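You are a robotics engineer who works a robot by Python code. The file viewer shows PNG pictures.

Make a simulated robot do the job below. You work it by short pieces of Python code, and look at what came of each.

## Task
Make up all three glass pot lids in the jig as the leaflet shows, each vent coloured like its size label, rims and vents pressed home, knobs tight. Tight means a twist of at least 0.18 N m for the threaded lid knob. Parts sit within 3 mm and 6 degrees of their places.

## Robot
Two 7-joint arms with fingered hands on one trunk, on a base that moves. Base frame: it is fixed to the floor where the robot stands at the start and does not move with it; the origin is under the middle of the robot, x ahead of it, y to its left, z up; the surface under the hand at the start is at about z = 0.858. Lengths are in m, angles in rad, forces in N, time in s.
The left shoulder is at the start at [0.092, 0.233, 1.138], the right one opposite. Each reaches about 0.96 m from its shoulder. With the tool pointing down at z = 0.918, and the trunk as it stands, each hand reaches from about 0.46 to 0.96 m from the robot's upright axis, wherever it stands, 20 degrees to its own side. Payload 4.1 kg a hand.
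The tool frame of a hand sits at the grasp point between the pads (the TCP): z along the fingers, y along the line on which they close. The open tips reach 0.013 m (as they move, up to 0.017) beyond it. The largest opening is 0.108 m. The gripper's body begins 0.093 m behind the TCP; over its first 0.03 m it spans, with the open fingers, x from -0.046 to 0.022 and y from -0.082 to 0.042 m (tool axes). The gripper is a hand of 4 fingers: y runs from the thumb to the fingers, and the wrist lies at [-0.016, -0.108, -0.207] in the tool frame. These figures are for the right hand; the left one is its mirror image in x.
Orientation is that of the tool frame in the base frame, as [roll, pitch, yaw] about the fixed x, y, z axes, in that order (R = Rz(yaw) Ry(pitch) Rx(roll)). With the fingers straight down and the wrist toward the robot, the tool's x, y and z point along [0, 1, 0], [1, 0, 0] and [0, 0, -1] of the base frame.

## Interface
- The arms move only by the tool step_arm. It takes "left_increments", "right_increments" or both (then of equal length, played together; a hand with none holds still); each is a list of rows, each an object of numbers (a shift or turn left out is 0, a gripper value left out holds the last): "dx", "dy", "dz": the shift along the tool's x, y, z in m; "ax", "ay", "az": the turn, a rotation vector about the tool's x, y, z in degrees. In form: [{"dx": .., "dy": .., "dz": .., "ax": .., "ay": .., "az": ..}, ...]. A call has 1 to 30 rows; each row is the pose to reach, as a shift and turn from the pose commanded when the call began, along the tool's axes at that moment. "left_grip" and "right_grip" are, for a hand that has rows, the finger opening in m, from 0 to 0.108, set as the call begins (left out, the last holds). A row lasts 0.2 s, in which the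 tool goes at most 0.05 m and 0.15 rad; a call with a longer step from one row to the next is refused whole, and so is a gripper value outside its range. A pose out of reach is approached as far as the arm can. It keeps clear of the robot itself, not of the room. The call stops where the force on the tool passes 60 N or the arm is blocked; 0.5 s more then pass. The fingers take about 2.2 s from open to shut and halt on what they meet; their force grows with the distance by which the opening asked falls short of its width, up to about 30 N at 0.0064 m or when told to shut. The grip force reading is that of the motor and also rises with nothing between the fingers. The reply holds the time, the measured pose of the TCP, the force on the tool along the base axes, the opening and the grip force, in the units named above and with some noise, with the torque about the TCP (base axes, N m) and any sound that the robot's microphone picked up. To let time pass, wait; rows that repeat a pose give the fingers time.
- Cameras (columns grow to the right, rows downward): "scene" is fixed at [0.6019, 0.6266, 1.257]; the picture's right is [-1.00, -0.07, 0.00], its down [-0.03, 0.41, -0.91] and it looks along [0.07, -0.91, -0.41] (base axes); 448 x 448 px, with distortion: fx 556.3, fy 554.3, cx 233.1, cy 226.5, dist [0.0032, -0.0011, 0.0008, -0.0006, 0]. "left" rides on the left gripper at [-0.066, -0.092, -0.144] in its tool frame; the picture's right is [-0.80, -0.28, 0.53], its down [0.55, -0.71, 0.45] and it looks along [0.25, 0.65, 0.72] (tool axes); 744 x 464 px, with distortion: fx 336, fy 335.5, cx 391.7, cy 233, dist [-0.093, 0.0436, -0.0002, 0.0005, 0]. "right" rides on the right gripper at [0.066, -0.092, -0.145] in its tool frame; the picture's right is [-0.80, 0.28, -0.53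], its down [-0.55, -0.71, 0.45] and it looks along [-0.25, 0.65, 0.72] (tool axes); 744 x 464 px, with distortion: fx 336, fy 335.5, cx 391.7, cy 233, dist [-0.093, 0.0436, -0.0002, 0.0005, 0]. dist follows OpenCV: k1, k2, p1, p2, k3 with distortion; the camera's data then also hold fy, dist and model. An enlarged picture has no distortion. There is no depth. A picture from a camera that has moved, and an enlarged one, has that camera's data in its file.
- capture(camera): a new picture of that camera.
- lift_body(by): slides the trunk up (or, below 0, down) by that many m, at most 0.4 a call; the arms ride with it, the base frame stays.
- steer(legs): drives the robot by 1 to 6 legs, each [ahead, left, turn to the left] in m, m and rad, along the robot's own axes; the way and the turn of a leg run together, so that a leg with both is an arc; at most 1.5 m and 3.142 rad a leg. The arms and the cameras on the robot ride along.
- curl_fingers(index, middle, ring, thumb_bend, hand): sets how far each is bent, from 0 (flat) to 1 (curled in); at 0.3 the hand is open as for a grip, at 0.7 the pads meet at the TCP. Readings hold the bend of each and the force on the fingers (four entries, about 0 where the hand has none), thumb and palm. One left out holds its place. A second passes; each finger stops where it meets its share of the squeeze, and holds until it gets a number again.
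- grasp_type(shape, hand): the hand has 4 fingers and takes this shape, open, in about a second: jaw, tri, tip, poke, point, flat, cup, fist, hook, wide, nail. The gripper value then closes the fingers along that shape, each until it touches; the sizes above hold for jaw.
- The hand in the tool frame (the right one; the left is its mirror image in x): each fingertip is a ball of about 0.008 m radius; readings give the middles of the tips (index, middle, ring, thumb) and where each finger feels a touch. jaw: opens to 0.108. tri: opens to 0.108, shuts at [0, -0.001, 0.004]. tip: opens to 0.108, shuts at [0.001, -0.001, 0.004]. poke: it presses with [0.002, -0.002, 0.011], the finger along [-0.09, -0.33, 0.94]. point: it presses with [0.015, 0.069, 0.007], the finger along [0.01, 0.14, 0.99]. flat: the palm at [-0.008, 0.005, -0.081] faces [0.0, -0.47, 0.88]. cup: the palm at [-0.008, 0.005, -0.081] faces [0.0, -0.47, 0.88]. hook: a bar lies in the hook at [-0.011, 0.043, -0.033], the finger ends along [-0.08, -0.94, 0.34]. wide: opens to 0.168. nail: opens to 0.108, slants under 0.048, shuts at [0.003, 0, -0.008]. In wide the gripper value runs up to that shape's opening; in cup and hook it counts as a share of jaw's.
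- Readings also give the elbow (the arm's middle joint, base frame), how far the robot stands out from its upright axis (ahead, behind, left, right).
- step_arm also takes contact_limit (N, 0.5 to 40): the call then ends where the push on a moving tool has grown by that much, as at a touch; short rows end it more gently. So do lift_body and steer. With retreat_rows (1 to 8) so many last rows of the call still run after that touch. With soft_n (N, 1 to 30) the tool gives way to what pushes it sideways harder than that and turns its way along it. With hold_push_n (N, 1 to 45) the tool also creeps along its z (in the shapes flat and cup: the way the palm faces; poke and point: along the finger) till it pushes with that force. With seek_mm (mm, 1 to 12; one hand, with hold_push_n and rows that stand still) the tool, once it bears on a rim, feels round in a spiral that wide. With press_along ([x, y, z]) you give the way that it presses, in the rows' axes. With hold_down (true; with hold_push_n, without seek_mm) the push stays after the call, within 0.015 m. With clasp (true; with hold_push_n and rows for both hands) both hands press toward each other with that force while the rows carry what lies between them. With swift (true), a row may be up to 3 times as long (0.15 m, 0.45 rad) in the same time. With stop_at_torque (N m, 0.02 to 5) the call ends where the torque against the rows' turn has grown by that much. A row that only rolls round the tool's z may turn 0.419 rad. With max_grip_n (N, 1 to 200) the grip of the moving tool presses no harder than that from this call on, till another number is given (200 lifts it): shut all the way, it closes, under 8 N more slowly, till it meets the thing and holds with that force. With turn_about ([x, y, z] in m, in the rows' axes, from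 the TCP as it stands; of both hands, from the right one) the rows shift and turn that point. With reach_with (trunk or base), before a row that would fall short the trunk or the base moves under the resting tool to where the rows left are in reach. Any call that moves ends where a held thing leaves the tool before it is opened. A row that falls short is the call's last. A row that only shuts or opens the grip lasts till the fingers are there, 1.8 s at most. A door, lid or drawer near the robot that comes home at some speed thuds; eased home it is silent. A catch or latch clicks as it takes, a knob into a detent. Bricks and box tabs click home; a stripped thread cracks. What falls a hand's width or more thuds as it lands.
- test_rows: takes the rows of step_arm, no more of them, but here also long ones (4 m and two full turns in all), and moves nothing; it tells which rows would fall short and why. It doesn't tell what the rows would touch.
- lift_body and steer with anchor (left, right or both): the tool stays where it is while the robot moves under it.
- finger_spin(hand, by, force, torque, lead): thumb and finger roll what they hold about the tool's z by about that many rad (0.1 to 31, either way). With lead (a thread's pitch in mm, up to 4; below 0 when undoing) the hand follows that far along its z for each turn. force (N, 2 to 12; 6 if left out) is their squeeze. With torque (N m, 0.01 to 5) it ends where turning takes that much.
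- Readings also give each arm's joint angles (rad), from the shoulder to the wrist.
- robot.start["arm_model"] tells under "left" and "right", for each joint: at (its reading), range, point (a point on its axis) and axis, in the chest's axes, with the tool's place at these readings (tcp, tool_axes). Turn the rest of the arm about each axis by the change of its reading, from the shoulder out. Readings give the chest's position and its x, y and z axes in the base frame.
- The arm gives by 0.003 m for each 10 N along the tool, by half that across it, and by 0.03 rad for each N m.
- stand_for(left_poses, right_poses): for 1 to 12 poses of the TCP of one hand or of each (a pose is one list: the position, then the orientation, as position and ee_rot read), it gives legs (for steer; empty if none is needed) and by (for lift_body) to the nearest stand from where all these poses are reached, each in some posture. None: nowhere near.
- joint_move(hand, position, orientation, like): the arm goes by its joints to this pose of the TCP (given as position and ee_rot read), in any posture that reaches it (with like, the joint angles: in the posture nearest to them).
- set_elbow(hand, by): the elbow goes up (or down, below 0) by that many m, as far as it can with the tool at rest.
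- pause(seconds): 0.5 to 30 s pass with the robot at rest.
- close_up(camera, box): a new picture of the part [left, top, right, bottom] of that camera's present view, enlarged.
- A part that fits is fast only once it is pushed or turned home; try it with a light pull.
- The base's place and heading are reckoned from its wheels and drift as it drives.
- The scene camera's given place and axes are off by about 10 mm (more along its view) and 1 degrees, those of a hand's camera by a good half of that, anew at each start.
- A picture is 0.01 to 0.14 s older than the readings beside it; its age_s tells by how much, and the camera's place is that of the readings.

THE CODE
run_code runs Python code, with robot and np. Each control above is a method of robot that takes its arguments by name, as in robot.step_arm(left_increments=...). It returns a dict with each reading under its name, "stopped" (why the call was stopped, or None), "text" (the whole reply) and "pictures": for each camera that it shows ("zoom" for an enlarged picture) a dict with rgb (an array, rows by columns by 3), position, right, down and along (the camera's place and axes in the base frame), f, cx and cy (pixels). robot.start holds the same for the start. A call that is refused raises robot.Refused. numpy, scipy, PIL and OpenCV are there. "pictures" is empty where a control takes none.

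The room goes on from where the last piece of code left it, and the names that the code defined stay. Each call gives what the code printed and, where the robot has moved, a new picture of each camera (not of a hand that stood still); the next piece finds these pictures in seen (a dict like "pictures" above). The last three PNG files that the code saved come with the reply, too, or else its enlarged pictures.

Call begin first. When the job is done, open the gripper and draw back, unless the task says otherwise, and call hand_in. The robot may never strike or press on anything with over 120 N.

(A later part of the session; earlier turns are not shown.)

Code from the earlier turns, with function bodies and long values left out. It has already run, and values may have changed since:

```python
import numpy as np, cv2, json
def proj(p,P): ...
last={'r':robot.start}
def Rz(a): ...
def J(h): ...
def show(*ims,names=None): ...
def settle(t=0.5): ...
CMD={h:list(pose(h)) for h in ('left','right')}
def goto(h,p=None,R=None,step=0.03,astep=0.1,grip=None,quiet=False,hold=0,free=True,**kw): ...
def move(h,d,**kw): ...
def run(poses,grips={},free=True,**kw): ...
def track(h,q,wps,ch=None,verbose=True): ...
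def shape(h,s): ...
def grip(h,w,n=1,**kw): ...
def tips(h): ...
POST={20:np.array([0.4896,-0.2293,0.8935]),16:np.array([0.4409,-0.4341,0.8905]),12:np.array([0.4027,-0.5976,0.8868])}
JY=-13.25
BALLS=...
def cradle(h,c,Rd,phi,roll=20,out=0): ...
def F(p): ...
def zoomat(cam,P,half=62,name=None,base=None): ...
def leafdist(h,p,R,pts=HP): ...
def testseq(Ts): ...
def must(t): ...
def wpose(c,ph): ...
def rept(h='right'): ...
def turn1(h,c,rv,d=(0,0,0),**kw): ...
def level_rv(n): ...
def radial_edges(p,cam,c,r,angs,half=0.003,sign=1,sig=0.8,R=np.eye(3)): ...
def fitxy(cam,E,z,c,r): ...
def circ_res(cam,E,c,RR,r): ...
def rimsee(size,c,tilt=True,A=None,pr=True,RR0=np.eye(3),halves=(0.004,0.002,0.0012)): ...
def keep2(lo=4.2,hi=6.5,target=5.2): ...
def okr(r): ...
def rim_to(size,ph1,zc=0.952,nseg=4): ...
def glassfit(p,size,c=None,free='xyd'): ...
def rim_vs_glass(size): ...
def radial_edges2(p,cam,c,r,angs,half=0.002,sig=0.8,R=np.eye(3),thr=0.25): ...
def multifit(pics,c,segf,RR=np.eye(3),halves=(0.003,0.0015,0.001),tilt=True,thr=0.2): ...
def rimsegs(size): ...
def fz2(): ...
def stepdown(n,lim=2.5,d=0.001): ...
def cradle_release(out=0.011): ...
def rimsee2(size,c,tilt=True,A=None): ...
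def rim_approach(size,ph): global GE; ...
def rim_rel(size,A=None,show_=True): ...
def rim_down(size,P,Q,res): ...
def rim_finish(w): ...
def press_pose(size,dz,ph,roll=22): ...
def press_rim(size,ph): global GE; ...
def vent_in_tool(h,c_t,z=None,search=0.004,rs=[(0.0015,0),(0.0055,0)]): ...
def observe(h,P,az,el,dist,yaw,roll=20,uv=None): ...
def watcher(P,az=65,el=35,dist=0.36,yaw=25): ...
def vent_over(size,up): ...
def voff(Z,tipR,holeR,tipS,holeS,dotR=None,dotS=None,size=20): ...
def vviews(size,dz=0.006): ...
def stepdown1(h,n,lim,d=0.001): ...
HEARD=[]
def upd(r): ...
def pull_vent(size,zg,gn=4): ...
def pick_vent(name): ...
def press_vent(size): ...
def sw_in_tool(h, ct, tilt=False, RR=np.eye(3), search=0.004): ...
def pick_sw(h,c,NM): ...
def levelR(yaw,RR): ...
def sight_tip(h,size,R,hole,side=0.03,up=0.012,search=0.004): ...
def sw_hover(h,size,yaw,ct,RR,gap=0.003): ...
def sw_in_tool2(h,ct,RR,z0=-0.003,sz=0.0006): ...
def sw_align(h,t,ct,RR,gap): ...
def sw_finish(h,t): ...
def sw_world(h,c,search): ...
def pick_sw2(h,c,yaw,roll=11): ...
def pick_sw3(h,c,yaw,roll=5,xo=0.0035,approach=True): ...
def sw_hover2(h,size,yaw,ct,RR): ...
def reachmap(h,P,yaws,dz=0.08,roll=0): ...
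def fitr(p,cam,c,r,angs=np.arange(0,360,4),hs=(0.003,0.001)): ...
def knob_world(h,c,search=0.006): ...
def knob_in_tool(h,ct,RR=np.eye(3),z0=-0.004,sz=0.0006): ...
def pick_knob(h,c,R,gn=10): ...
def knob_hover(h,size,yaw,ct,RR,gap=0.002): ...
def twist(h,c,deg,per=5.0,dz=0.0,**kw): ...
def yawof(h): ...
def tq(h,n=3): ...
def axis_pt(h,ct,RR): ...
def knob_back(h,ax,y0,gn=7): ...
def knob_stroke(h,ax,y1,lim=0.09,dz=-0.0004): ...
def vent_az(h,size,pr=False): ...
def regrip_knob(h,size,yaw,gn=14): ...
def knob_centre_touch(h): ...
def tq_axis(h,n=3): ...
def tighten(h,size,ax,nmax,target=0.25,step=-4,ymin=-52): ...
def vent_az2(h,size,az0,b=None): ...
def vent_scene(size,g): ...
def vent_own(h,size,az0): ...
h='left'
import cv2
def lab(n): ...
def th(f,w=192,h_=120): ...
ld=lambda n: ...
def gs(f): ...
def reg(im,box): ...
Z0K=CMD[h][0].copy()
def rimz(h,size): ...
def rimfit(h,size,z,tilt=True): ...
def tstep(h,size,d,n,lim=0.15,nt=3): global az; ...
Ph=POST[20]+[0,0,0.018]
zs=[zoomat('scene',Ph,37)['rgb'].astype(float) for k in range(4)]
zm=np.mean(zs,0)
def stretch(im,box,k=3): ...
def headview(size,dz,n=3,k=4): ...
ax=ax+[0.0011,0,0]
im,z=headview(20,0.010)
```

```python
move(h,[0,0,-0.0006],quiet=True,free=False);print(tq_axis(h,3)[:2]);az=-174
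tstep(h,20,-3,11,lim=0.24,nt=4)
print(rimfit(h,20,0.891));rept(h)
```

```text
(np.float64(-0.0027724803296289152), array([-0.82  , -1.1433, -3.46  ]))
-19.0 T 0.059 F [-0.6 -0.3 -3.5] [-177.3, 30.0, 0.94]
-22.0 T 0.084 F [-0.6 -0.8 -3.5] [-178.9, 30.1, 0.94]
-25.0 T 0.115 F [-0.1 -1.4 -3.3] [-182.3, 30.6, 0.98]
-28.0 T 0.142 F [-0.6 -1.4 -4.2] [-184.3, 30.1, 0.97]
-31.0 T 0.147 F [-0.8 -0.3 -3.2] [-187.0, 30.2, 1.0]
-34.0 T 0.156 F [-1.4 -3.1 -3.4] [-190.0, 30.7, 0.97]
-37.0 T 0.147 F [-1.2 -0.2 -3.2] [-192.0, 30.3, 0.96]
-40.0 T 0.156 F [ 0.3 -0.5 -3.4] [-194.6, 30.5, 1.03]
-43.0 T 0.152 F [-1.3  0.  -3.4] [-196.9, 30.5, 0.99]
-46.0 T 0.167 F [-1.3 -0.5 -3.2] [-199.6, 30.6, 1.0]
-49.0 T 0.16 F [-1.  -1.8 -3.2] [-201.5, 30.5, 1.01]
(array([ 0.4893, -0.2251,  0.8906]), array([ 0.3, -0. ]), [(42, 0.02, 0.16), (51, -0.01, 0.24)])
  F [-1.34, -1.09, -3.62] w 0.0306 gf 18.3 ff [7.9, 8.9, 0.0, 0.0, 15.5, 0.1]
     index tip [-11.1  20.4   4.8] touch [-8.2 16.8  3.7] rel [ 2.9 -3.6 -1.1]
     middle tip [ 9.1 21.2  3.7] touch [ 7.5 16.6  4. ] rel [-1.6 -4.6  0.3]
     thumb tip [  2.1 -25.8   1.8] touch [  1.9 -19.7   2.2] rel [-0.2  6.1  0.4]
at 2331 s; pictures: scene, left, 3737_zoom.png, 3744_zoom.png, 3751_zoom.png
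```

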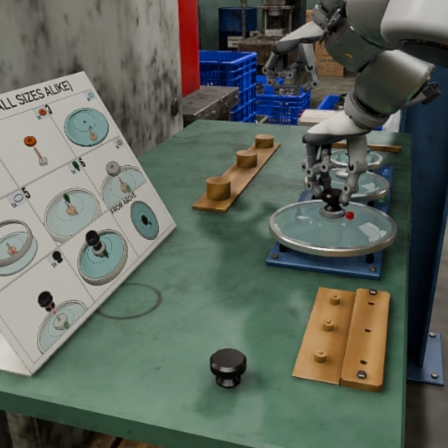

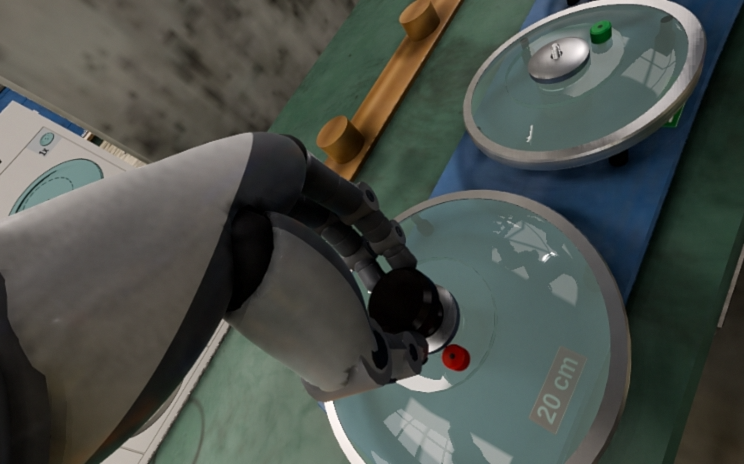

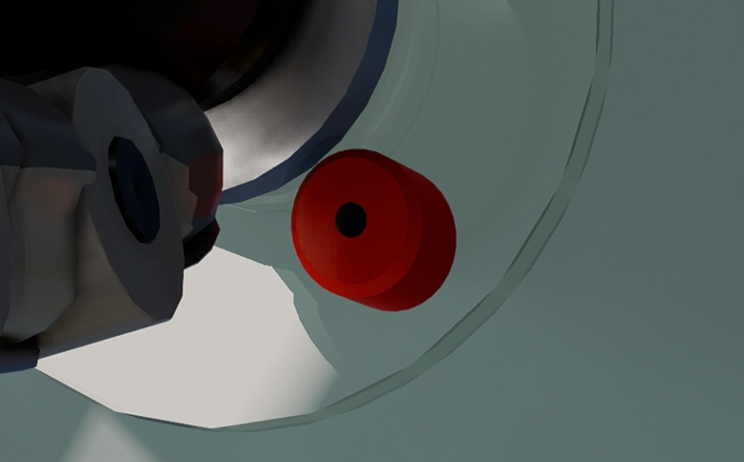

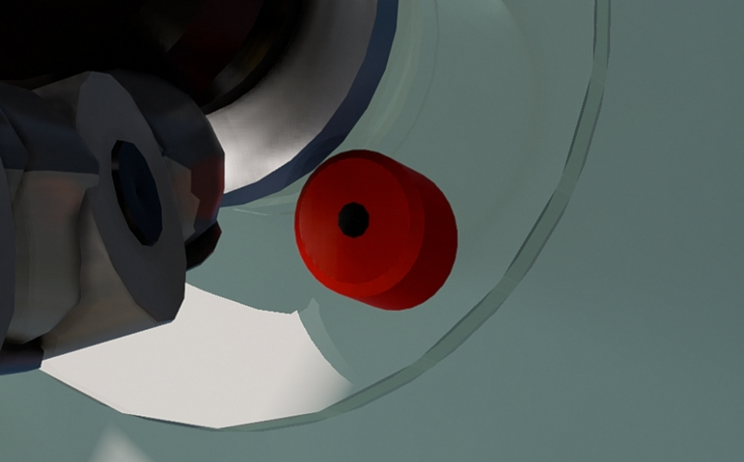

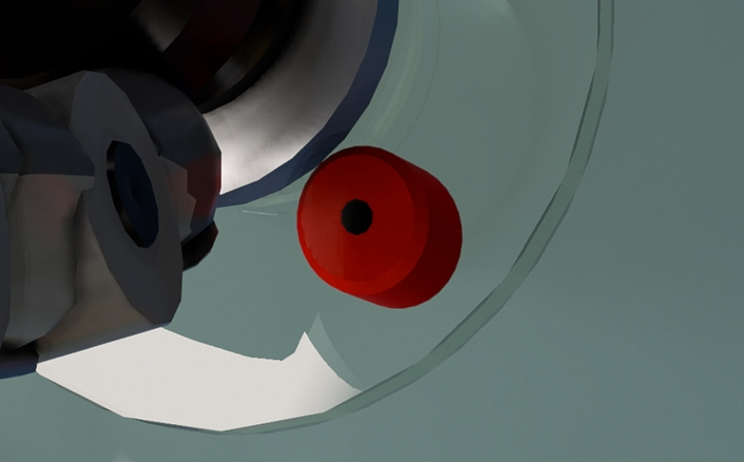

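```python
def unload(h,ax,tol=0.03):
    for k in range(5):
        T,Fm,rr=tq_axis(h,2)
        if abs(T)<tol: break
        twist(h,ax,float(np.clip(T/0.03,-6,6)),per=1.5)
    for k in range(6):
        if Fm[2]>-0.8: break
        move(h,[0,0,-0.0005],quiet=True,free=False);T,Fm,rr=tq_axis(h,1)
    print('  unloaded',round(T,3),Fm.round(1))
def hang(h,W):
    for k in range(8):
        move(h,[0,0,0.0005],quiet=True,free=False);T,Fm,rr=tq_axis(h,2)
        if Fm[2]<-W: break
    print('  hang',k,Fm.round(1))
unload(h,ax);az=vent_own(h,20,az)[0];print(az)
ax=regrip_knob(h,20,25,gn=22);hang(h,3.0)
tstep(h,20,-5,14,lim=0.3,nt=3)
print(rimfit(h,20,0.891));rept(h)
```

```text
unloaded -0.017 [-0.7  0.8 -0.4]
-197.8
  knob [ 0.4897 -0.224   0.9415] r 0.0171 0.94 0.056 80 [-0.   0.1  0. ]
  F [-1.52, 0.06, -0.34] w 0.0328 gf 15.5 ff [6.5, 5.7, 0.1, 0.1, 13.8, 0.1]
     index tip [-10.1  23.3   4.2] touch [-7.5 17.8  4.5] rel [ 2.6 -5.5  0.3]
     middle tip [ 8.7 21.9  4.2] touch [ 7.4 16.3  3.6] rel [-1.3 -5.6 -0.6]
     thumb tip [  1.6 -24.7   3. ] touch [  1.2 -20.7   2.6] rel [-0.4  4.  -0.4]
  hang 5 [-0.8  0.4 -4.3]
20.0 T 0.075 F [-0.7  0.4 -3.5] [-195.9, 23.7, 0.43]
15.0 T 0.165 F [-0.5  0.8 -3.9] [-195.1, 34.5, 0.45]
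10.0 T 0.171 F [-0.3  0.5 -5.4] [-193.2, 33.2, 0.45]
5.0 T 0.258 F [-0.8  0.5 -3.5] [-198.8, 34.2, 0.47]
0.0 T 0.248 F [-0.3  0.5 -5.5] [-202.4, 34.4, 0.48]
-5.0 T 0.271 F [ 0.5 -0.3 -3.5] [-205.6, 35.1, 0.51]
-10.0 T 0.265 F [ 0.7  0.3 -4.9] [-208.7, 34.6, 0.49]
-15.0 T 0.272 F [ 1.6  0.3 -3.1] [-211.9, 34.7, 0.52]
-20.0 T 0.277 F [ 1.3  0.3 -3.2] [-214.2, 34.4, 0.57]
-25.0 T 0.285 F [-0.5  0.7 -5.7] [-207.4, 25.7, 0.63]
-30.0 T 0.309 F [ 1.3  0.1 -3.2] [-212.9, 29.0, 0.45]
(array([ 0.4894, -0.2245,  0.8925]), array([-0.3, -0.6]), [(44, -0.01, 0.17), (42, -0.02, 0.25)])
  F [1.11, -0.46, -3.53] w 0.0317 gf 22.3 ff [10.3, 12.9, 0.1, 0.0, 18.5, 0.1]
     index tip [-10.   22.1   2.8] touch [-8.4 18.6  3. ] rel [ 1.6 -3.5  0.2]
     middle tip [ 8.5 21.8  4. ] touch [ 5.6 17.4  4. ] rel [-2.9 -4.4  0. ]
     thumb tip [  2.2 -25.8   2.4] touch [  1.  -20.1   1.9] rel [-1.2  5.7 -0.5]
at 2389 s; pictures: scene, left, 3850_zoom.png, 3856_zoom.png, 3862_zoom.png
```

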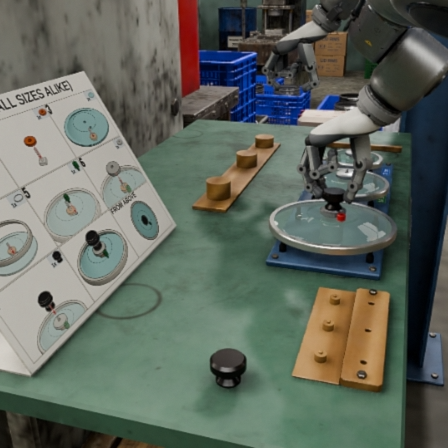

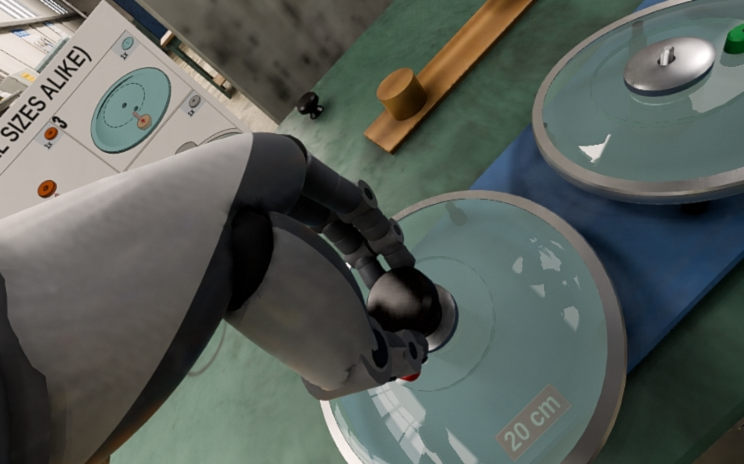

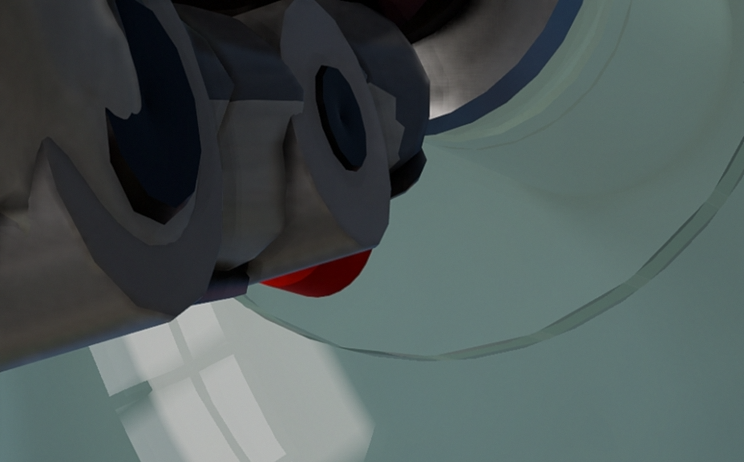

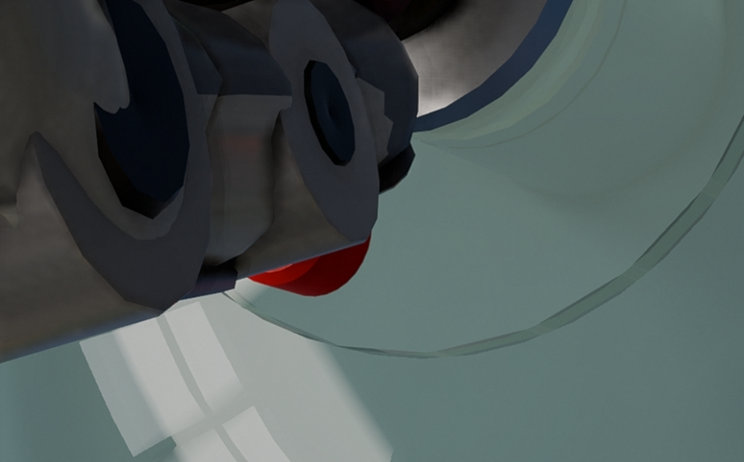

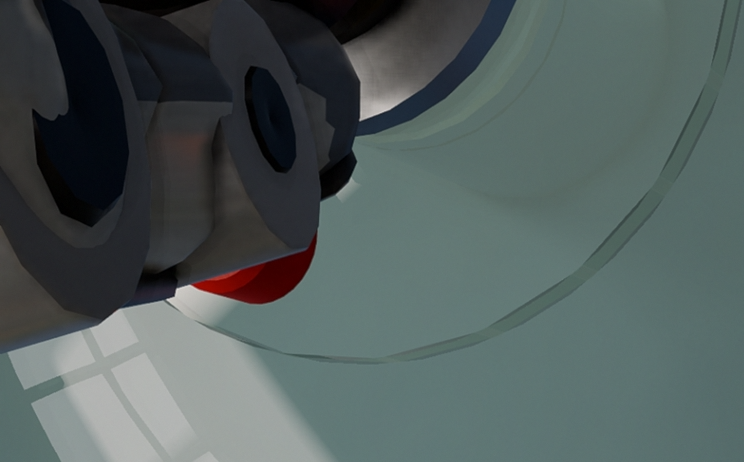

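```python
print(tq_axis(h,5)[0])
unload(h,ax)
for k in range(3):
    move(h,[0,0,-0.0005],quiet=True,free=False);print(tq_axis(h,1)[:2],rimfit(h,20,0.891)[:2])
    if last['r'][h+'_mean force'][2]>1: break
grip(h,0.048,n=2);grip(h,0.048,n=1);settle()
okr(twist(h,ax,-52-yawof(h),per=10));settle()
az=vent_az2(h,20,-238);print(vent_own(h,20,az))
im,z=headview(20,0.010);show(im);print(HEARD)
```

```text
0.2054775573462441
  unloaded -0.001 [ 2.5  1.1 -2.7]
(np.float64(-0.028397832230509054), array([ 2.47,  1.27, -1.04])) (array([ 0.4893, -0.2249,  0.8896]), array([-0.5, -0.2]))
(np.float64(0.029932879712520823), array([ 2.75,  1.46, -0.89])) (array([ 0.4893, -0.2249,  0.8894]), array([-0.4, -0.2]))
(np.float64(0.001043762002370326), array([2.66, 0.8 , 2.19])) (array([ 0.4893, -0.2249,  0.8894]), array([-0.3, -0.2]))
  vent az -226.6 r 0.0335 0.72 rim [ 0.4887 -0.225   0.8899] [-0.   0.2]
(np.float64(-226.7), np.float64(33.7), np.float64(0.72))
[(1447.7, 'heard: snap'), (1536.7, 'heard: snap')]
at 2412 s; pictures: scene, left, show0.png
```

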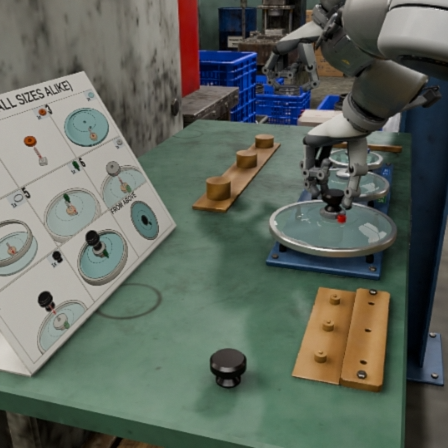

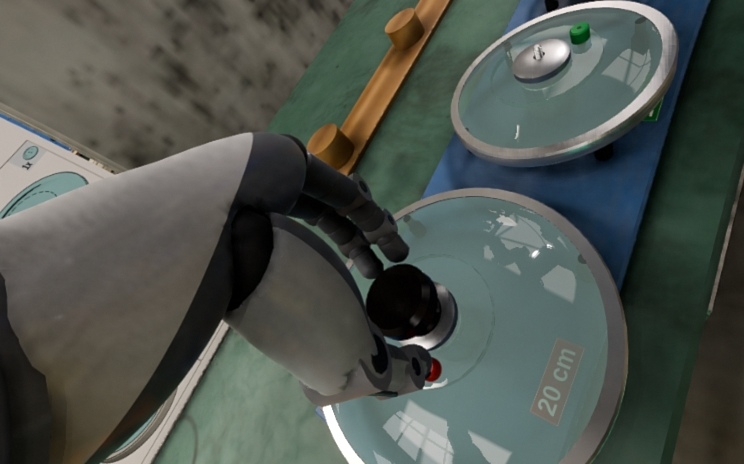

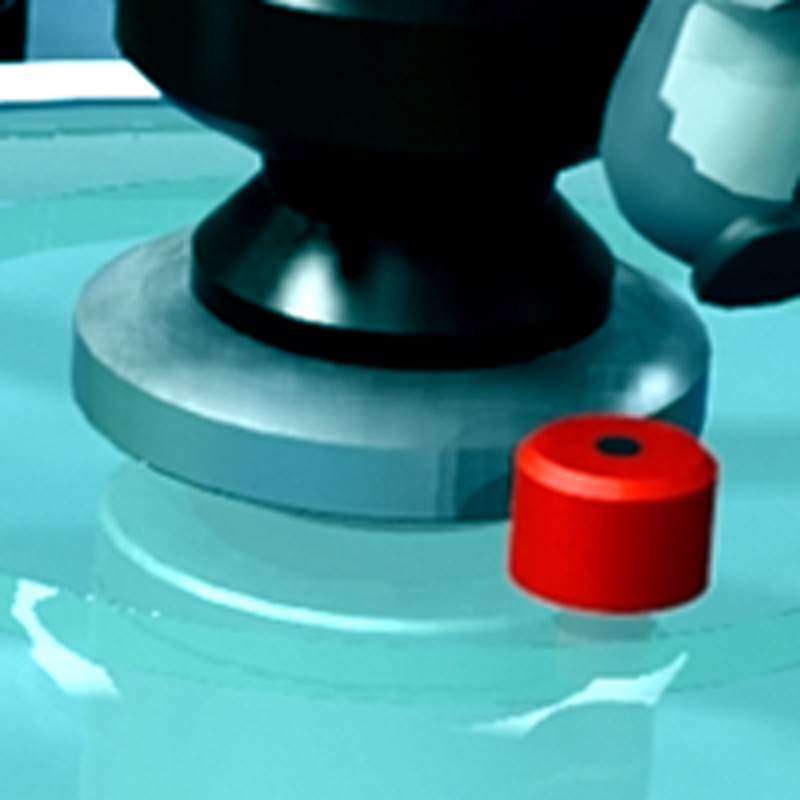

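```python
print(J('right'))
cR=np.r_[POST[20][:2],0.886]
for phi in (0,15,30,45,60):
  for roll in (15,25):
    p,R=cradle('right',cR,0.1023,phi,roll,0)
    o=track('right',J('right'),[(p+[0,0,0.1],R),(p,R)],verbose=False)
    print(phi,roll,p.round(3),[ (round(x[1],3),round(x[2],2)) for x in o], round(leafdist('right',p,R),3))
```

```text
[-0.342  2.566 -0.534  1.679  0.157  0.311  2.466]
0 15 [ 0.49  -0.331  0.89 ] [(np.float64(0.0), np.float64(0.1)), (np.float64(0.0), np.float64(0.16))] 0.228
0 25 [ 0.49  -0.332  0.89 ] [(np.float64(0.0), np.float64(0.17)), (np.float64(0.0), np.float64(0.23))] 0.228
15 15 [ 0.517 -0.328  0.89 ] [(np.float64(0.0), np.float64(0.11)), (np.float64(0.0), np.float64(0.28))] 0.201
15 25 [ 0.517 -0.328  0.89 ] [(np.float64(0.0), np.float64(0.2)), (np.float64(0.0), np.float64(0.26))] 0.201
30 15 [ 0.543 -0.317  0.89 ] [(np.float64(0.0), np.float64(0.14)), (np.float64(0.0), np.float64(0.16))] 0.17
30 25 [ 0.543 -0.318  0.89 ] [(np.float64(0.0), np.float64(0.16)), (np.float64(0.0), np.float64(0.12))] 0.166
45 15 [ 0.565 -0.3    0.89 ] [(np.float64(0.0), np.float64(0.09)), (np.float64(0.0), np.float64(0.04))] 0.141
45 25 [ 0.565 -0.301  0.89 ] [(np.float64(0.0), np.float64(0.06)), (np.float64(0.003), np.float64(0.0))] 0.136
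60 15 [ 0.582 -0.278  0.89 ] [(np.float64(0.003), np.float64(0.0)), (np.float64(0.028), np.float64(0.0))] 0.129
60 25 [ 0.582 -0.278  0.89 ] [(np.float64(0.02), np.float64(0.0)), (np.float64(0.078), np.float64(0.0))] 0.123
at 2412 s; pictures: none, as the robot has not moved
```

```python
okr(twist('left',ax,-12-yawof('left'),per=10))
shape('right','tip');grip('right',0.042,n=3);upd(robot.curl_fingers(hand='right',ring=0.95));settle();print(tips('right').round(4),BALLS['right'])
PHI=36;ROLL=15
p,R=cradle('right',cR,0.1023,PHI,ROLL,0.010)
must(testseq([{'right':(p+[0.02,-0.05,0.13],R)},{'right':(p+[0,0,0.06],R)},{'right':(p,R)},{'right':cradle('right',cR,0.1023,PHI,ROLL,-0.004)},{'right':cradle('right',cR,0.1023,PHI-11,ROLL,-0.004)},{'right':cradle('right',cR,0.1023,PHI-22,ROLL,-0.004)}]))
okr(goto('right',p+[0.02,-0.05,0.13],R));okr(goto('right',p+[0,0,0.04],R,step=0.015));print(tips('right').round(4))
```

```text
[[ 0.0002  0.0289  0.0056]
 [-0.0079 -0.0036 -0.0514]
 [-0.0269 -0.0145 -0.0593]
 [-0.0032 -0.0291  0.0036]] [[ 0.0004  0.0287  0.0042]
 [-0.0023 -0.0296  0.0037]]
(10, 'every row is in reach')
right t 2421.1 pos [0.578, -0.3696, 1.0202] rpy [-179.8  -15.1  124.3] F [-0.2, -0.1, 0.1] T [0.01, 0.0, -0.03] w 0.0431 gf 0.1 ff [0.0, 0.0, 0.1, 0.1, 0.0, 0.0] stop None
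right t 2423.0 pos [0.5591, -0.3174, 0.9298] rpy [180.  -15.2 124.7] F [0.8, -0.4, 0.7] T [-0.05, 0.02, 0.01] w 0.0431 gf 0.1 ff [0.0, 0.1, 0.0, 0.0, 0.0, 0.0] stop None
[[ 0.0002  0.0289  0.0056]
 [-0.0079 -0.0036 -0.0514]
 [-0.0274 -0.0147 -0.059 ]
 [-0.0032 -0.0291  0.0036]]
at 2423 s; pictures: scene, right, left
```

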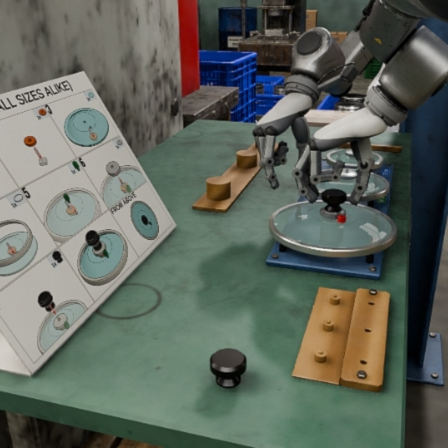

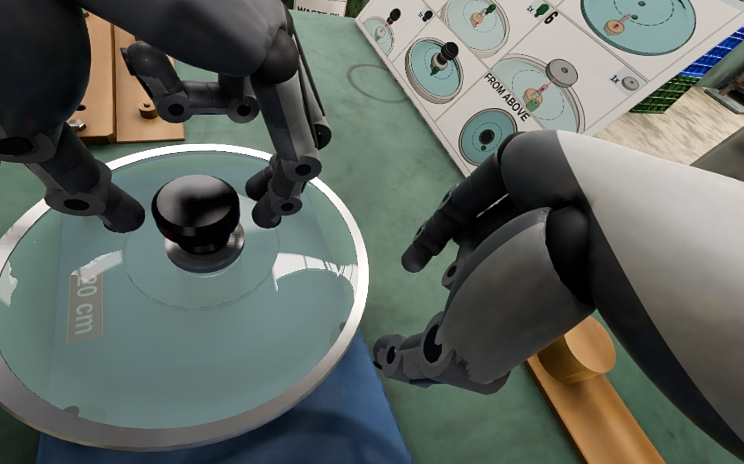

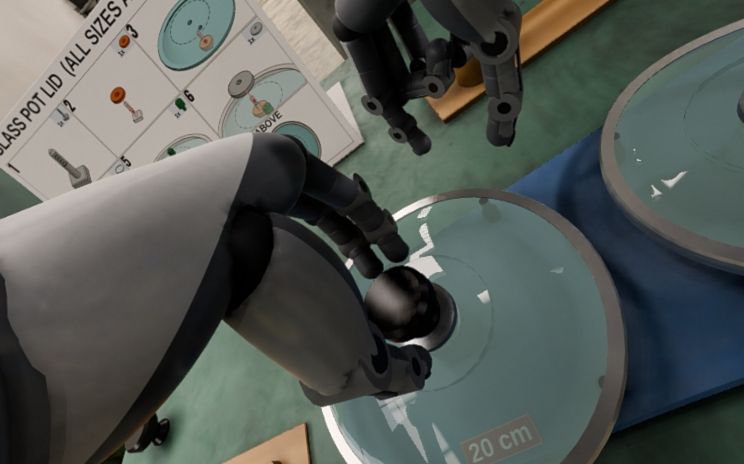

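```python
cr,tl,st=rimfit('right',20,0.8895);print(cr,tl,st)
cR=np.r_[cr[:2],0.8855]
p,R=cradle('right',cR,0.1023,PHI,ROLL,0.006)
okr(goto('right',p+[0,0,0.015],R,step=0.008,quiet=True));okr(goto('right',p,R,step=0.004,contact_limit=2))
cr,tl,st=rimfit('right',20,0.8895);print(cr,tl,st);cR=np.r_[cr[:2],0.8855]
ax=regrip_knob('left',20,-12,gn=28)
def vent_scene(size,az0):
    ctr=np.r_[POST[size][:2],POST[size][2]+0.0168];z=zoomat('scene',ctr,40);cam=F(z);g=ctr+Rz(JY+az0)@[0.031,0,0]
    A=np.arange(az0-25,az0+25,0.25);im=z['rgb'].astype(float)
    col={20:im[...,0]-im[...,1],16:im[...,1]-im[...,0]*1.5,12:im[...,2]-im[...,0]*1.5}[size];m=col>25
    ys,xs=np.nonzero(m);u=(np.percentile(xs,1)+np.percentile(xs,99))/2
    U=np.array([proj(cam,ctr-[0,0,0.004]+Rz(JY+a)@[0.031,0,0])[0] for a in A]);return round(float(A[np.argmin(abs(U-u))]),1)
print(vent_scene(20,-238))
def fr(h,phi):
    f=np.array(last['r'][h+'_mean force']);return (Rz(phi).T@f).round(1)   # tangential(ccw), inward, z
OUT=0.006
for k in range(14):
    OUT-=0.002 if k<2 else 0.001
    okr(goto('right',*cradle('right',cR,0.1023,PHI,ROLL,OUT),step=0.001,quiet=True,free=False));settle(0.6)
    print(round(OUT*1000,1),fr('right',PHI),fr('left',PHI),last['r']['right_finger forces'])
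    if -fr('right',PHI)[1]>11: break
rept('right');print(rimfit('right',20,0.8895),tq_axis('left',2)[0])
```

```text
[ 0.4899 -0.2256  0.8888] [-0.2 -0.3] [(71, 0.03, 0.18), (70, -0.02, 0.22)]
right t 2426.0 pos [0.5564, -0.3151, 0.8913] rpy [179.9 -15.2 124.8] F [-0.1, -0.4, 0.1] T [0.02, 0.01, 0.0] w 0.0431 gf 0.0 ff [0.1, 0.0, 0.0, 0.0, 0.0, 0.0] stop None
[ 0.4903 -0.2252  0.8889] [ 0.  -0.2] [(60, 0.01, 0.13), (60, -0.04, 0.24)]
  knob [ 0.4896 -0.2244  0.9415] r 0.0171 1.03 0.054 83 [0.1 0.  0. ]
  F [0.04, 3.14, -0.13] w 0.0291 gf 28.6 ff [11.2, 13.2, 0.0, 0.1, 23.7, 0.0]
     index tip [-8.2 22.4  4.5] touch [-8.2 17.   3.4] rel [ 0.  -5.4 -1.1]
     middle tip [ 8.9 21.   3.9] touch [ 8.1 17.6  4.2] rel [-0.8 -3.4  0.3]
     thumb tip [  1.4 -26.    2.9] touch [ -0.8 -21.5   3. ] rel [-2.2  4.5  0.1]
-235.2
4.0 [-0.2 -0.1  0. ] [ 1.5  3.1 -0.1] [0.0, 0.1, 0.0, 0.0, 0.0, 0.0]
2.0 [ 0.2 -0.1 -0.1] [ 1.9  2.6 -0.2] [0.0, 0.1, 0.1, 0.0, 0.0, 0.0]
1.0 [-0.   0.5 -0.1] [ 0.9  1.5 -0. ] [0.1, 0.0, 0.0, 0.0, 0.0, 0.1]
0.0 [-0.6 -0.2 -0.2] [1.1 1.2 0.4] [0.1, 0.0, 0.0, 0.0, 0.4, 0.0]
-1.0 [-0.7 -1.8 -0.2] [1.7 2.5 0.1] [0.5, 0.0, 0.1, 0.0, 1.4, 0.0]
-2.0 [-0.3 -3.1  0.4] [1.  3.2 0.2] [0.7, 0.0, 0.1, 0.0, 2.0, 0.0]
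-3.0 [-0.4 -4.1  0.6] [ 0.7  4.1 -0.1] [0.9, 0.0, 0.1, 0.1, 3.4, 0.0]
-4.0 [-0.3 -5.2  0.5] [1.2 4.1 0.5] [1.4, 0.0, 0.0, 0.1, 3.8, 0.0]
-5.0 [ 0.3 -7.   0.2] [1.5 4.6 0.4] [1.9, 0.0, 0.1, 0.0, 4.6, 0.0]
-6.0 [-0.4 -8.5  0.4] [ 2.1  4.6 -0.3] [2.5, 0.0, 0.1, 0.0, 5.6, 0.1]
-7.0 [-0.5 -9.   0.2] [1.9 5.4 0.3] [2.6, 0.1, 0.0, 0.0, 6.3, 0.1]
-8.0 [ -0.  -12.1  -0.2] [ 1.7  6.2 -0. ] [3.5, 0.0, 0.1, 0.0, 8.1, 0.1]
  F [7.12, -9.82, -0.24] w 0.0449 gf 5.8 ff [3.5, 0.0, 0.1, 0.0, 8.1, 0.1]
     index tip [-0.4 28.6  5. ] touch [ 5.3 27.2  5.8] rel [ 5.7 -1.4  0.8]
     thumb tip [ -3.1 -31.9   2.3] touch [  3.3 -30.1   4.7] rel [6.4 1.8 2.4]
(array([ 0.4883, -0.2232,  0.8892]), array([ 0. , -0.9]), [(62, 0.01, 0.12), (56, -0.03, 0.21)]) -0.06691402822223962
at 2452 s; pictures: scene, right, left, 3938_zoom.png, 3944_zoom.png
```

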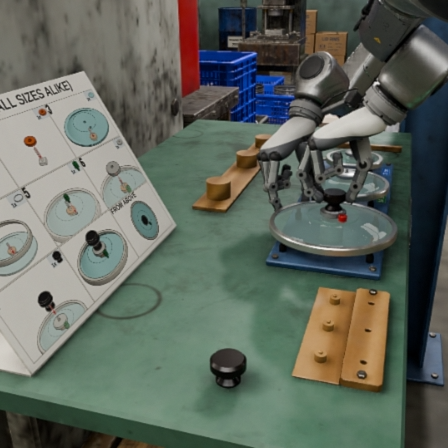

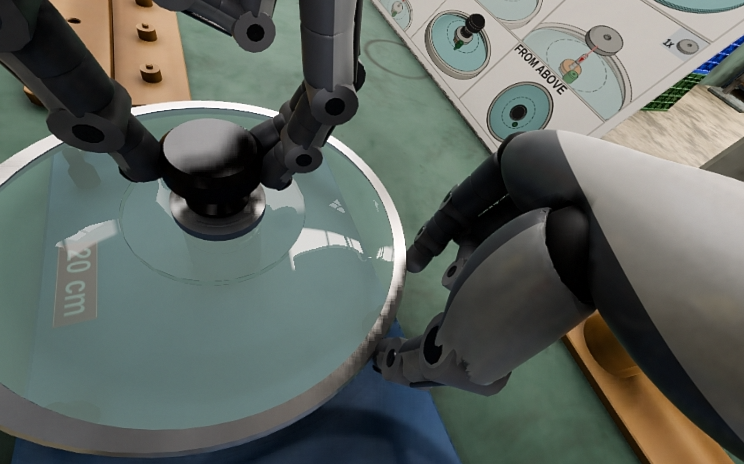

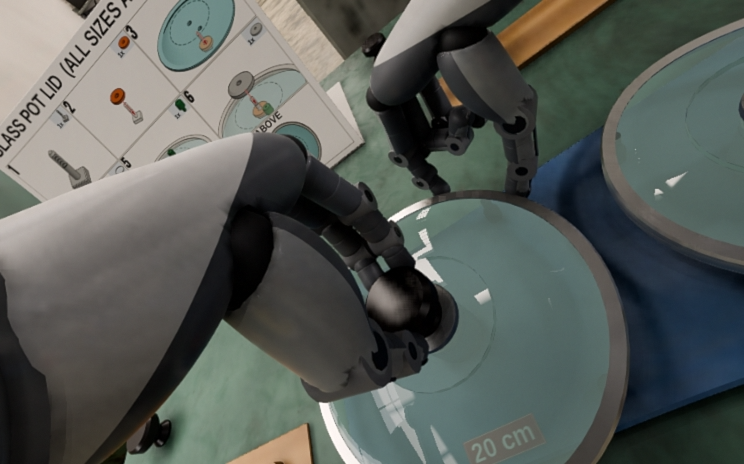

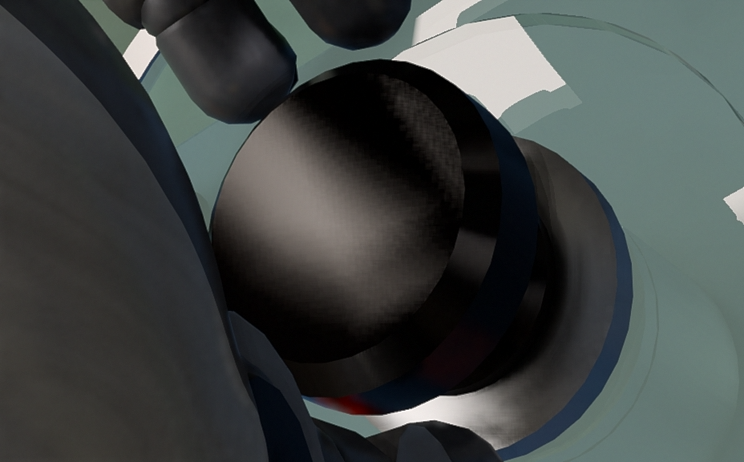

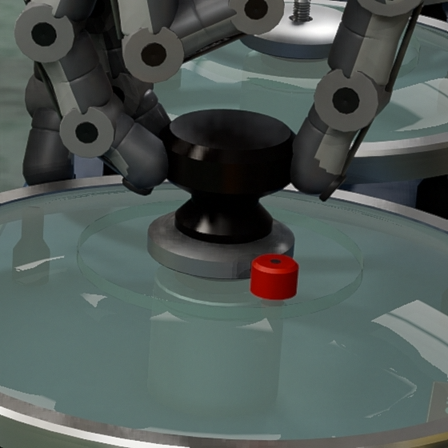

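```python
CL=np.r_[0.4893,-0.2248,0.886]
def tax(h,r=None):
    r=r or last['r'];Fm=np.array(r.get(h+'_mean force',r[h+'_ft_force']));T=np.array(r[h+'_wrist_torque']);p=np.array(r[h+'_position'])
    return T[2]+np.cross(p-CL,Fm)[2]
def row(tagg):
    t0=tax('left');settle();a=(tax('left'),tax('right'));settle();b=(tax('left'),tax('right'))
    print(tagg,'yawL',round(yawof('left'),1),'TL',np.round([t0,a[0],b[0]],3),'TR',np.round([a[1],b[1]],2),'FL',np.round(last['r']['left_mean force'],1),'FR',fr('right',PHI),'vent',vent_scene(20,-238),'gf',last['r']['left_gripper_force'])
    return (t0+a[0])/2
row('start')
for k in range(10):
    twist('left',ax,-3,per=1.5);T=row('M2')
    if T>0.45: break
```

```text
start yawL -12.0 TL [-0.078 -0.048 -0.068] TR [0.07 0.13] FL [-2.   5.7 -0.4] FR [  0.2 -12.1   0.5] vent -233.2 gf 28.0
M2 yawL -15.0 TL [0.111 0.111 0.08 ] TR [-0.03 -0.02] FL [-1.2  5.9  0.2] FR [ -1.1 -11.9   0.5] vent -233.8 gf 27.8
M2 yawL -18.0 TL [0.306 0.276 0.246] TR [-0.11 -0.19] FL [-1.2  4.6 -0.2] FR [ -2.1 -11.1   0.4] vent -234.2 gf 27.8
M2 yawL -21.0 TL [0.395 0.375 0.445] TR [-0.26 -0.28] FL [-1.5  6.1  0.2] FR [ -2.5 -11.4   0.1] vent -235.2 gf 27.8
M2 yawL -24.0 TL [0.406 0.426 0.417] TR [-0.33 -0.27] FL [-1.   4.3  0.1] FR [ -2.5 -11.    0.7] vent -235.2 gf 28.2
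M2 yawL -27.0 TL [0.427 0.428 0.428] TR [-0.33 -0.35] FL [-1.1  3.4 -0.3] FR [ -3.1 -10.6   0.5] vent -235.5 gf 28.3
M2 yawL -30.0 TL [0.478 0.448 0.448] TR [-0.3  -0.34] FL [ 0.7  3.7 -0.8] FR [ -2.5 -10.    0.5] vent -235.2 gf 28.0
at 2464 s; pictures: scene, left, 3997_zoom.png, 4002_zoom.png, 4007_zoom.png
```

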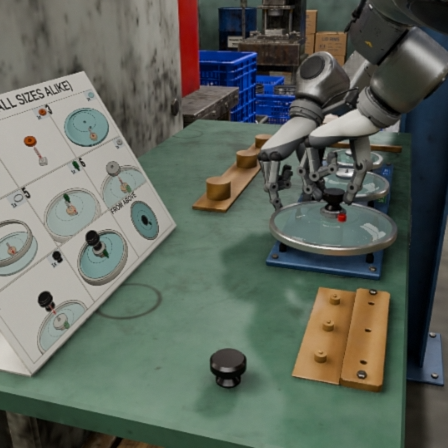

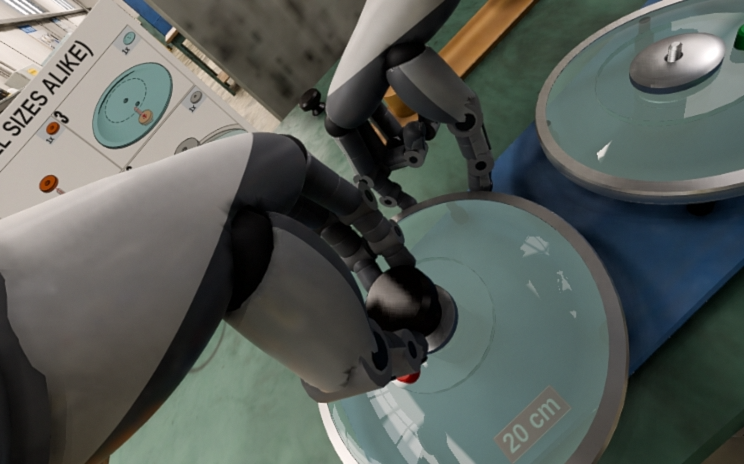

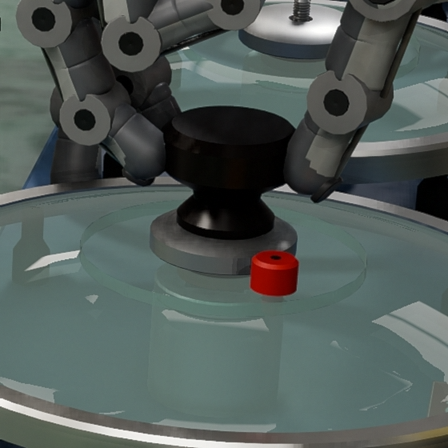

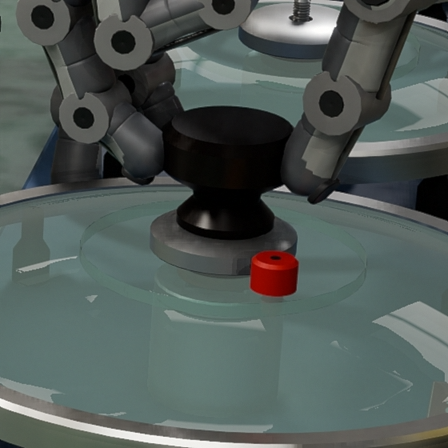

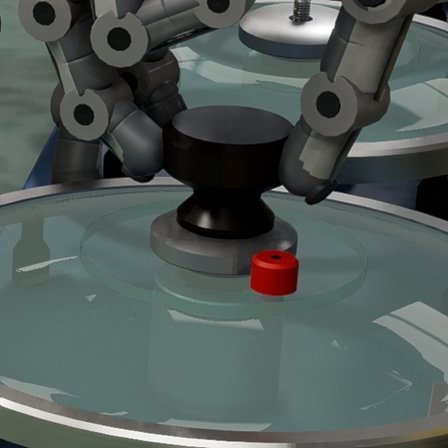

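```python
def drag(d,dl=0):
    global PHI
    p,R=CMD['right'];c=np.r_[cR[:2],0];n=int(max(2,np.ceil(abs(d)/0.7)));P={'right':[(c+Rz(d*k/n)@(p-c),Rz(d*k/n)@R) for k in range(1,n+1)]}
    if dl:
        p,R=CMD['left'];P['left']=[(ax+Rz(dl*k/n)@(p-ax),Rz(dl*k/n)@R) for k in range(1,n+1)]
    okr(run(P,free=False));PHI+=d
twist('left',ax,4,per=1.5);row('ease')
for k in range(7):
    drag(-3,1.5 if k<2 else 0);T=row('M3 phi %d'%PHI)
    if T<-0.5: break
```

```text
ease yawL -26.0 TL [0.167 0.127 0.087] TR [-0.16 -0.17] FL [0.1 7.  0. ] FR [ -1.9 -10.6   0.3] vent -234.2 gf 27.5
M3 phi 33 yawL -24.5 TL [-0.151 -0.131 -0.101] TR [0.27 0.27] FL [ 1.   2.8 -2.1] FR [  1.2 -10.5   0.6] vent -235.2 gf 27.6
M3 phi 30 yawL -23.0 TL [-0.34  -0.35  -0.331] TR [0.39 0.33] FL [ 0.2  5.4 -1.1] FR [  1.3 -12.8   0.1] vent -244.8 gf 28.3
M3 phi 27 yawL -23.0 TL [-0.381 -0.371 -0.39 ] TR [0.47 0.43] FL [-0.4  4.8  0.1] FR [  1.9 -13.8   0.1] vent -247.8 gf 28.2
M3 phi 24 yawL -23.0 TL [-0.317 -0.307 -0.307] TR [0.52 0.45] FL [-0.2  5.2 -0.4] FR [  2.4 -13.4   0.1] vent -248.0 gf 27.6
M3 phi 21 yawL -23.0 TL [-0.107 -0.107 -0.097] TR [0.57 0.57] FL [ 0.2  4.9 -0.1] FR [  3.1 -14.2   0.2] vent -250.2 gf 27.7
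M3 phi 18 yawL -23.0 TL [-0.136 -0.126 -0.105] TR [0.71 0.63] FL [0.4 5.5 0.1] FR [  3.4 -17.4  -0.1] vent -250.5 gf 27.7
M3 phi 15 yawL -23.0 TL [-0.156 -0.186 -0.186] TR [0.59 0.49] FL [ 0.2  5.6 -0. ] FR [  1.6 -18.2  -0.3] vent -251.2 gf 28.0
at 2484 s; pictures: scene, right, left, 4038_zoom.png, 4043_zoom.png, 4048_zoom.png
```

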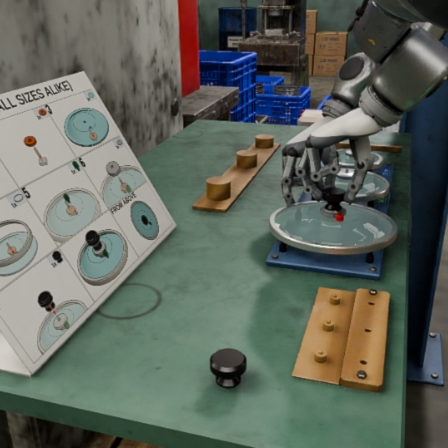

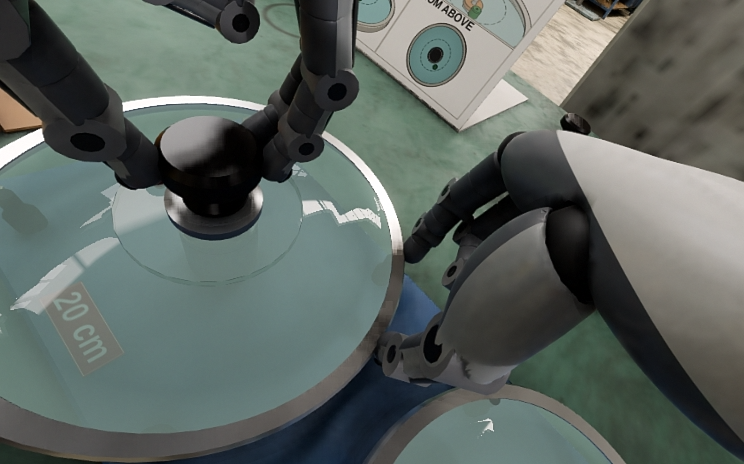

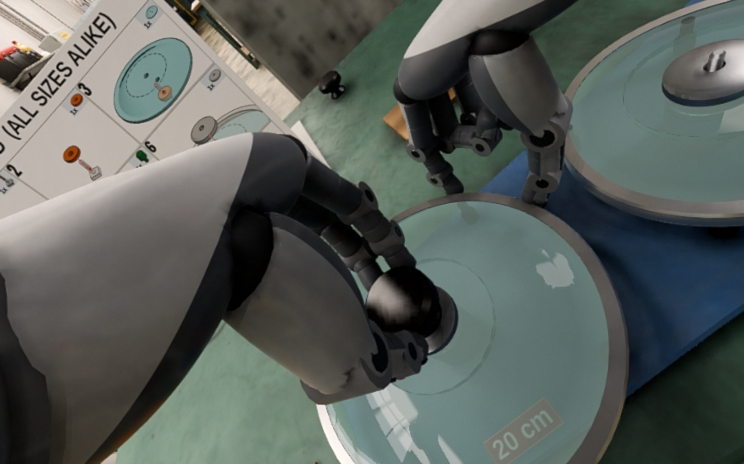

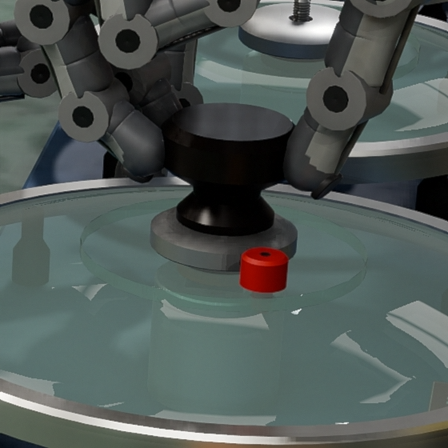

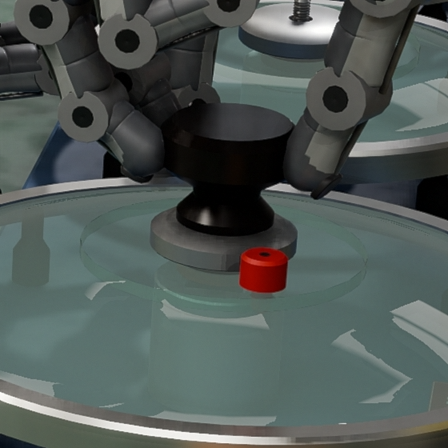

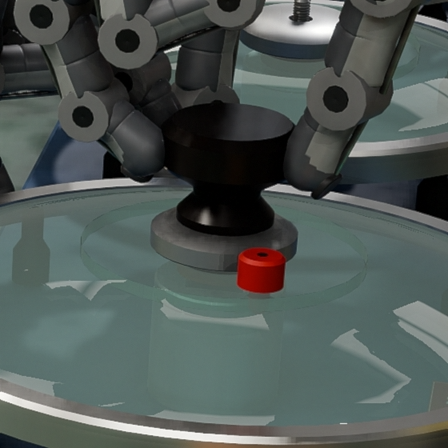

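```python
rept('right');print(rimfit('right',20,0.891))
drag(5)
for o in (-0.005,-0.002,0.001,0.004):
    okr(goto('right',*cradle('right',cR,0.1023,PHI,ROLL,o),step=0.001,quiet=True,free=False));settle();print(o,fr('right',PHI),np.round(last['r']['left_mean force'],1),round(tax('left'),3))
drag(14);okr(goto('right',*cradle('right',cR,0.1023,PHI,ROLL,0.008),step=0.002,quiet=True,free=False))
print(rimfit('right',20,0.891),rimfit('left',20,0.891));rept('left')
im,z=headview(20,0.010);show(im,z)
```

```text
F [6.29, -17.18, -0.27] w 0.0474 gf 9.1 ff [1.9, 0.0, 0.0, 0.1, 16.0, 0.1]
     index tip [ 2.1 34.2  4.6] touch [ 8.3 32.2  5.8] rel [ 6.2 -2.   1.2]
     thumb tip [ -1.4 -27.4   3.1] touch [  3.2 -28.9   3.8] rel [ 4.6 -1.5  0.7]
(array([ 0.4888, -0.2234,  0.889 ]), array([-0.5,  0. ]), [(61, -0.05, 0.21), (44, 0.06, 0.33)])
-0.005 [-1.3 -7.2  0.5] [ 0.4  4.2 -1.1] 0.102
-0.002 [-1.  -3.  -0.1] [ 0.5  3.4 -1.7] 0.072
  ! ['stopped in row 4 (right hand): the held thing left the tool; the commanded pose is now the measured one']
Traceback (most recent call last):
  File "code245", line 4, in <module>
    okr(goto('right',*cradle('right',cR,0.1023,PHI,ROLL,o),step=0.001,quiet=True,free=False));settle();print(o,fr('right',PHI),np.round(last['r']['left_mean force'],1),round(tax('left'),3))
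    ~~~^^^^^^^^^^^^^^^^^^^^^^^^^^^^^^^^^^^^^^^^^^^^^^^^^^^^^^^^^^^^^^^^^^^^^^^^^^^^^^^^^^^^^^
  File "code132", line 6, in okr
    def okr(r): assert not r['stopped'] and 'out of reach' not in r['text'],r['text'][:300]
                       ^^^^^^^^^^^^^^^^^^^^^^^^^^^^^^^^^^^^^^^^^^^^^^^^^^^^
AssertionError: time_s: 2491.4
left_position: [0.49, -0.2248, 0.9378]
left_ee_rot: [3.138, 0.005, 1.166]
left_ft_force: [0.6, 2.6, -2.1]
left_wrist_torque: [-0.05, -0.06, 0.04]
left_gripper_width: 0.0299
left_gripper_force: 28.9
left_shape: tri
left_bend: [0.6, 0.61, 1.0, 0.55]
left_finger forces: [10.8, 13.1, 0.0,
at 2491 s; pictures: scene, right
```

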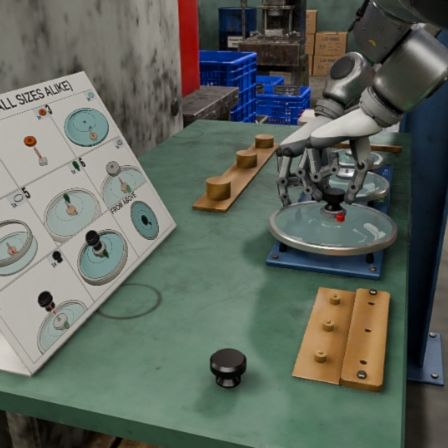

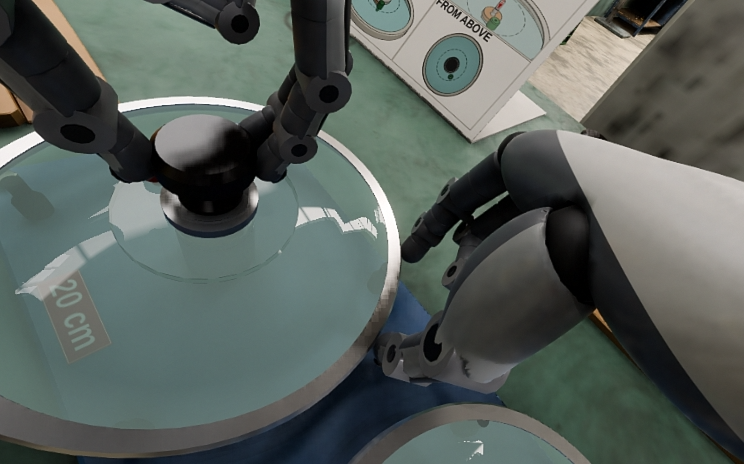

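```python
okr(goto('right',*cradle('right',cR,0.1023,PHI,ROLL,0.004),step=0.001,quiet=True,free=False))
drag(14);okr(goto('right',*cradle('right',cR,0.1023,PHI,ROLL,0.008),step=0.002,quiet=True,free=False))
print(PHI,rimfit('right',20,0.890),rimfit('left',20,0.890));rept('left');print(tq_axis('left',3)[:2])
print('lid16',rimfit('left',16,0.889),POST[16])
im,z=headview(20,0.010);show(im,z)
```

```text
34 (array([ 0.4902, -0.2254,  0.8896]), array([-0.1, -1.2]), [(61, 0.04, 0.17), (57, -0.01, 0.15)]) (array([ 0.4887, -0.2241,  0.8907]), array([-0.3, -0.7]), [(43, 0.01, 0.17), (42, -0.01, 0.34)])
  F [1.46, 3.04, -2.15] w 0.03 gf 27.7 ff [10.9, 13.0, 0.0, 0.0, 23.1, 0.0]
     index tip [-9.7 21.7  4.6] touch [-8.7 17.4  3.8] rel [ 1.  -4.3 -0.8]
     middle tip [ 8.6 19.8  2.7] touch [ 9.2 16.1  2.7] rel [ 0.6 -3.7  0. ]
     thumb tip [  1.8 -26.3   1.4] touch [  0.6 -20.6   1.9] rel [-1.2  5.7  0.5]
(np.float64(0.0046608414905064425), array([ 0.8933,  2.9   , -2.2033]))
lid16 (array([ 0.4397, -0.4271,  0.8942]), array([ 0.7, -0. ]), [(50, 0.04, 0.2), (32, -0.06, 0.2)]) [ 0.4422 -0.4306  0.8911]
at 2501 s; pictures: scene, right, show0.png, show1.png
```

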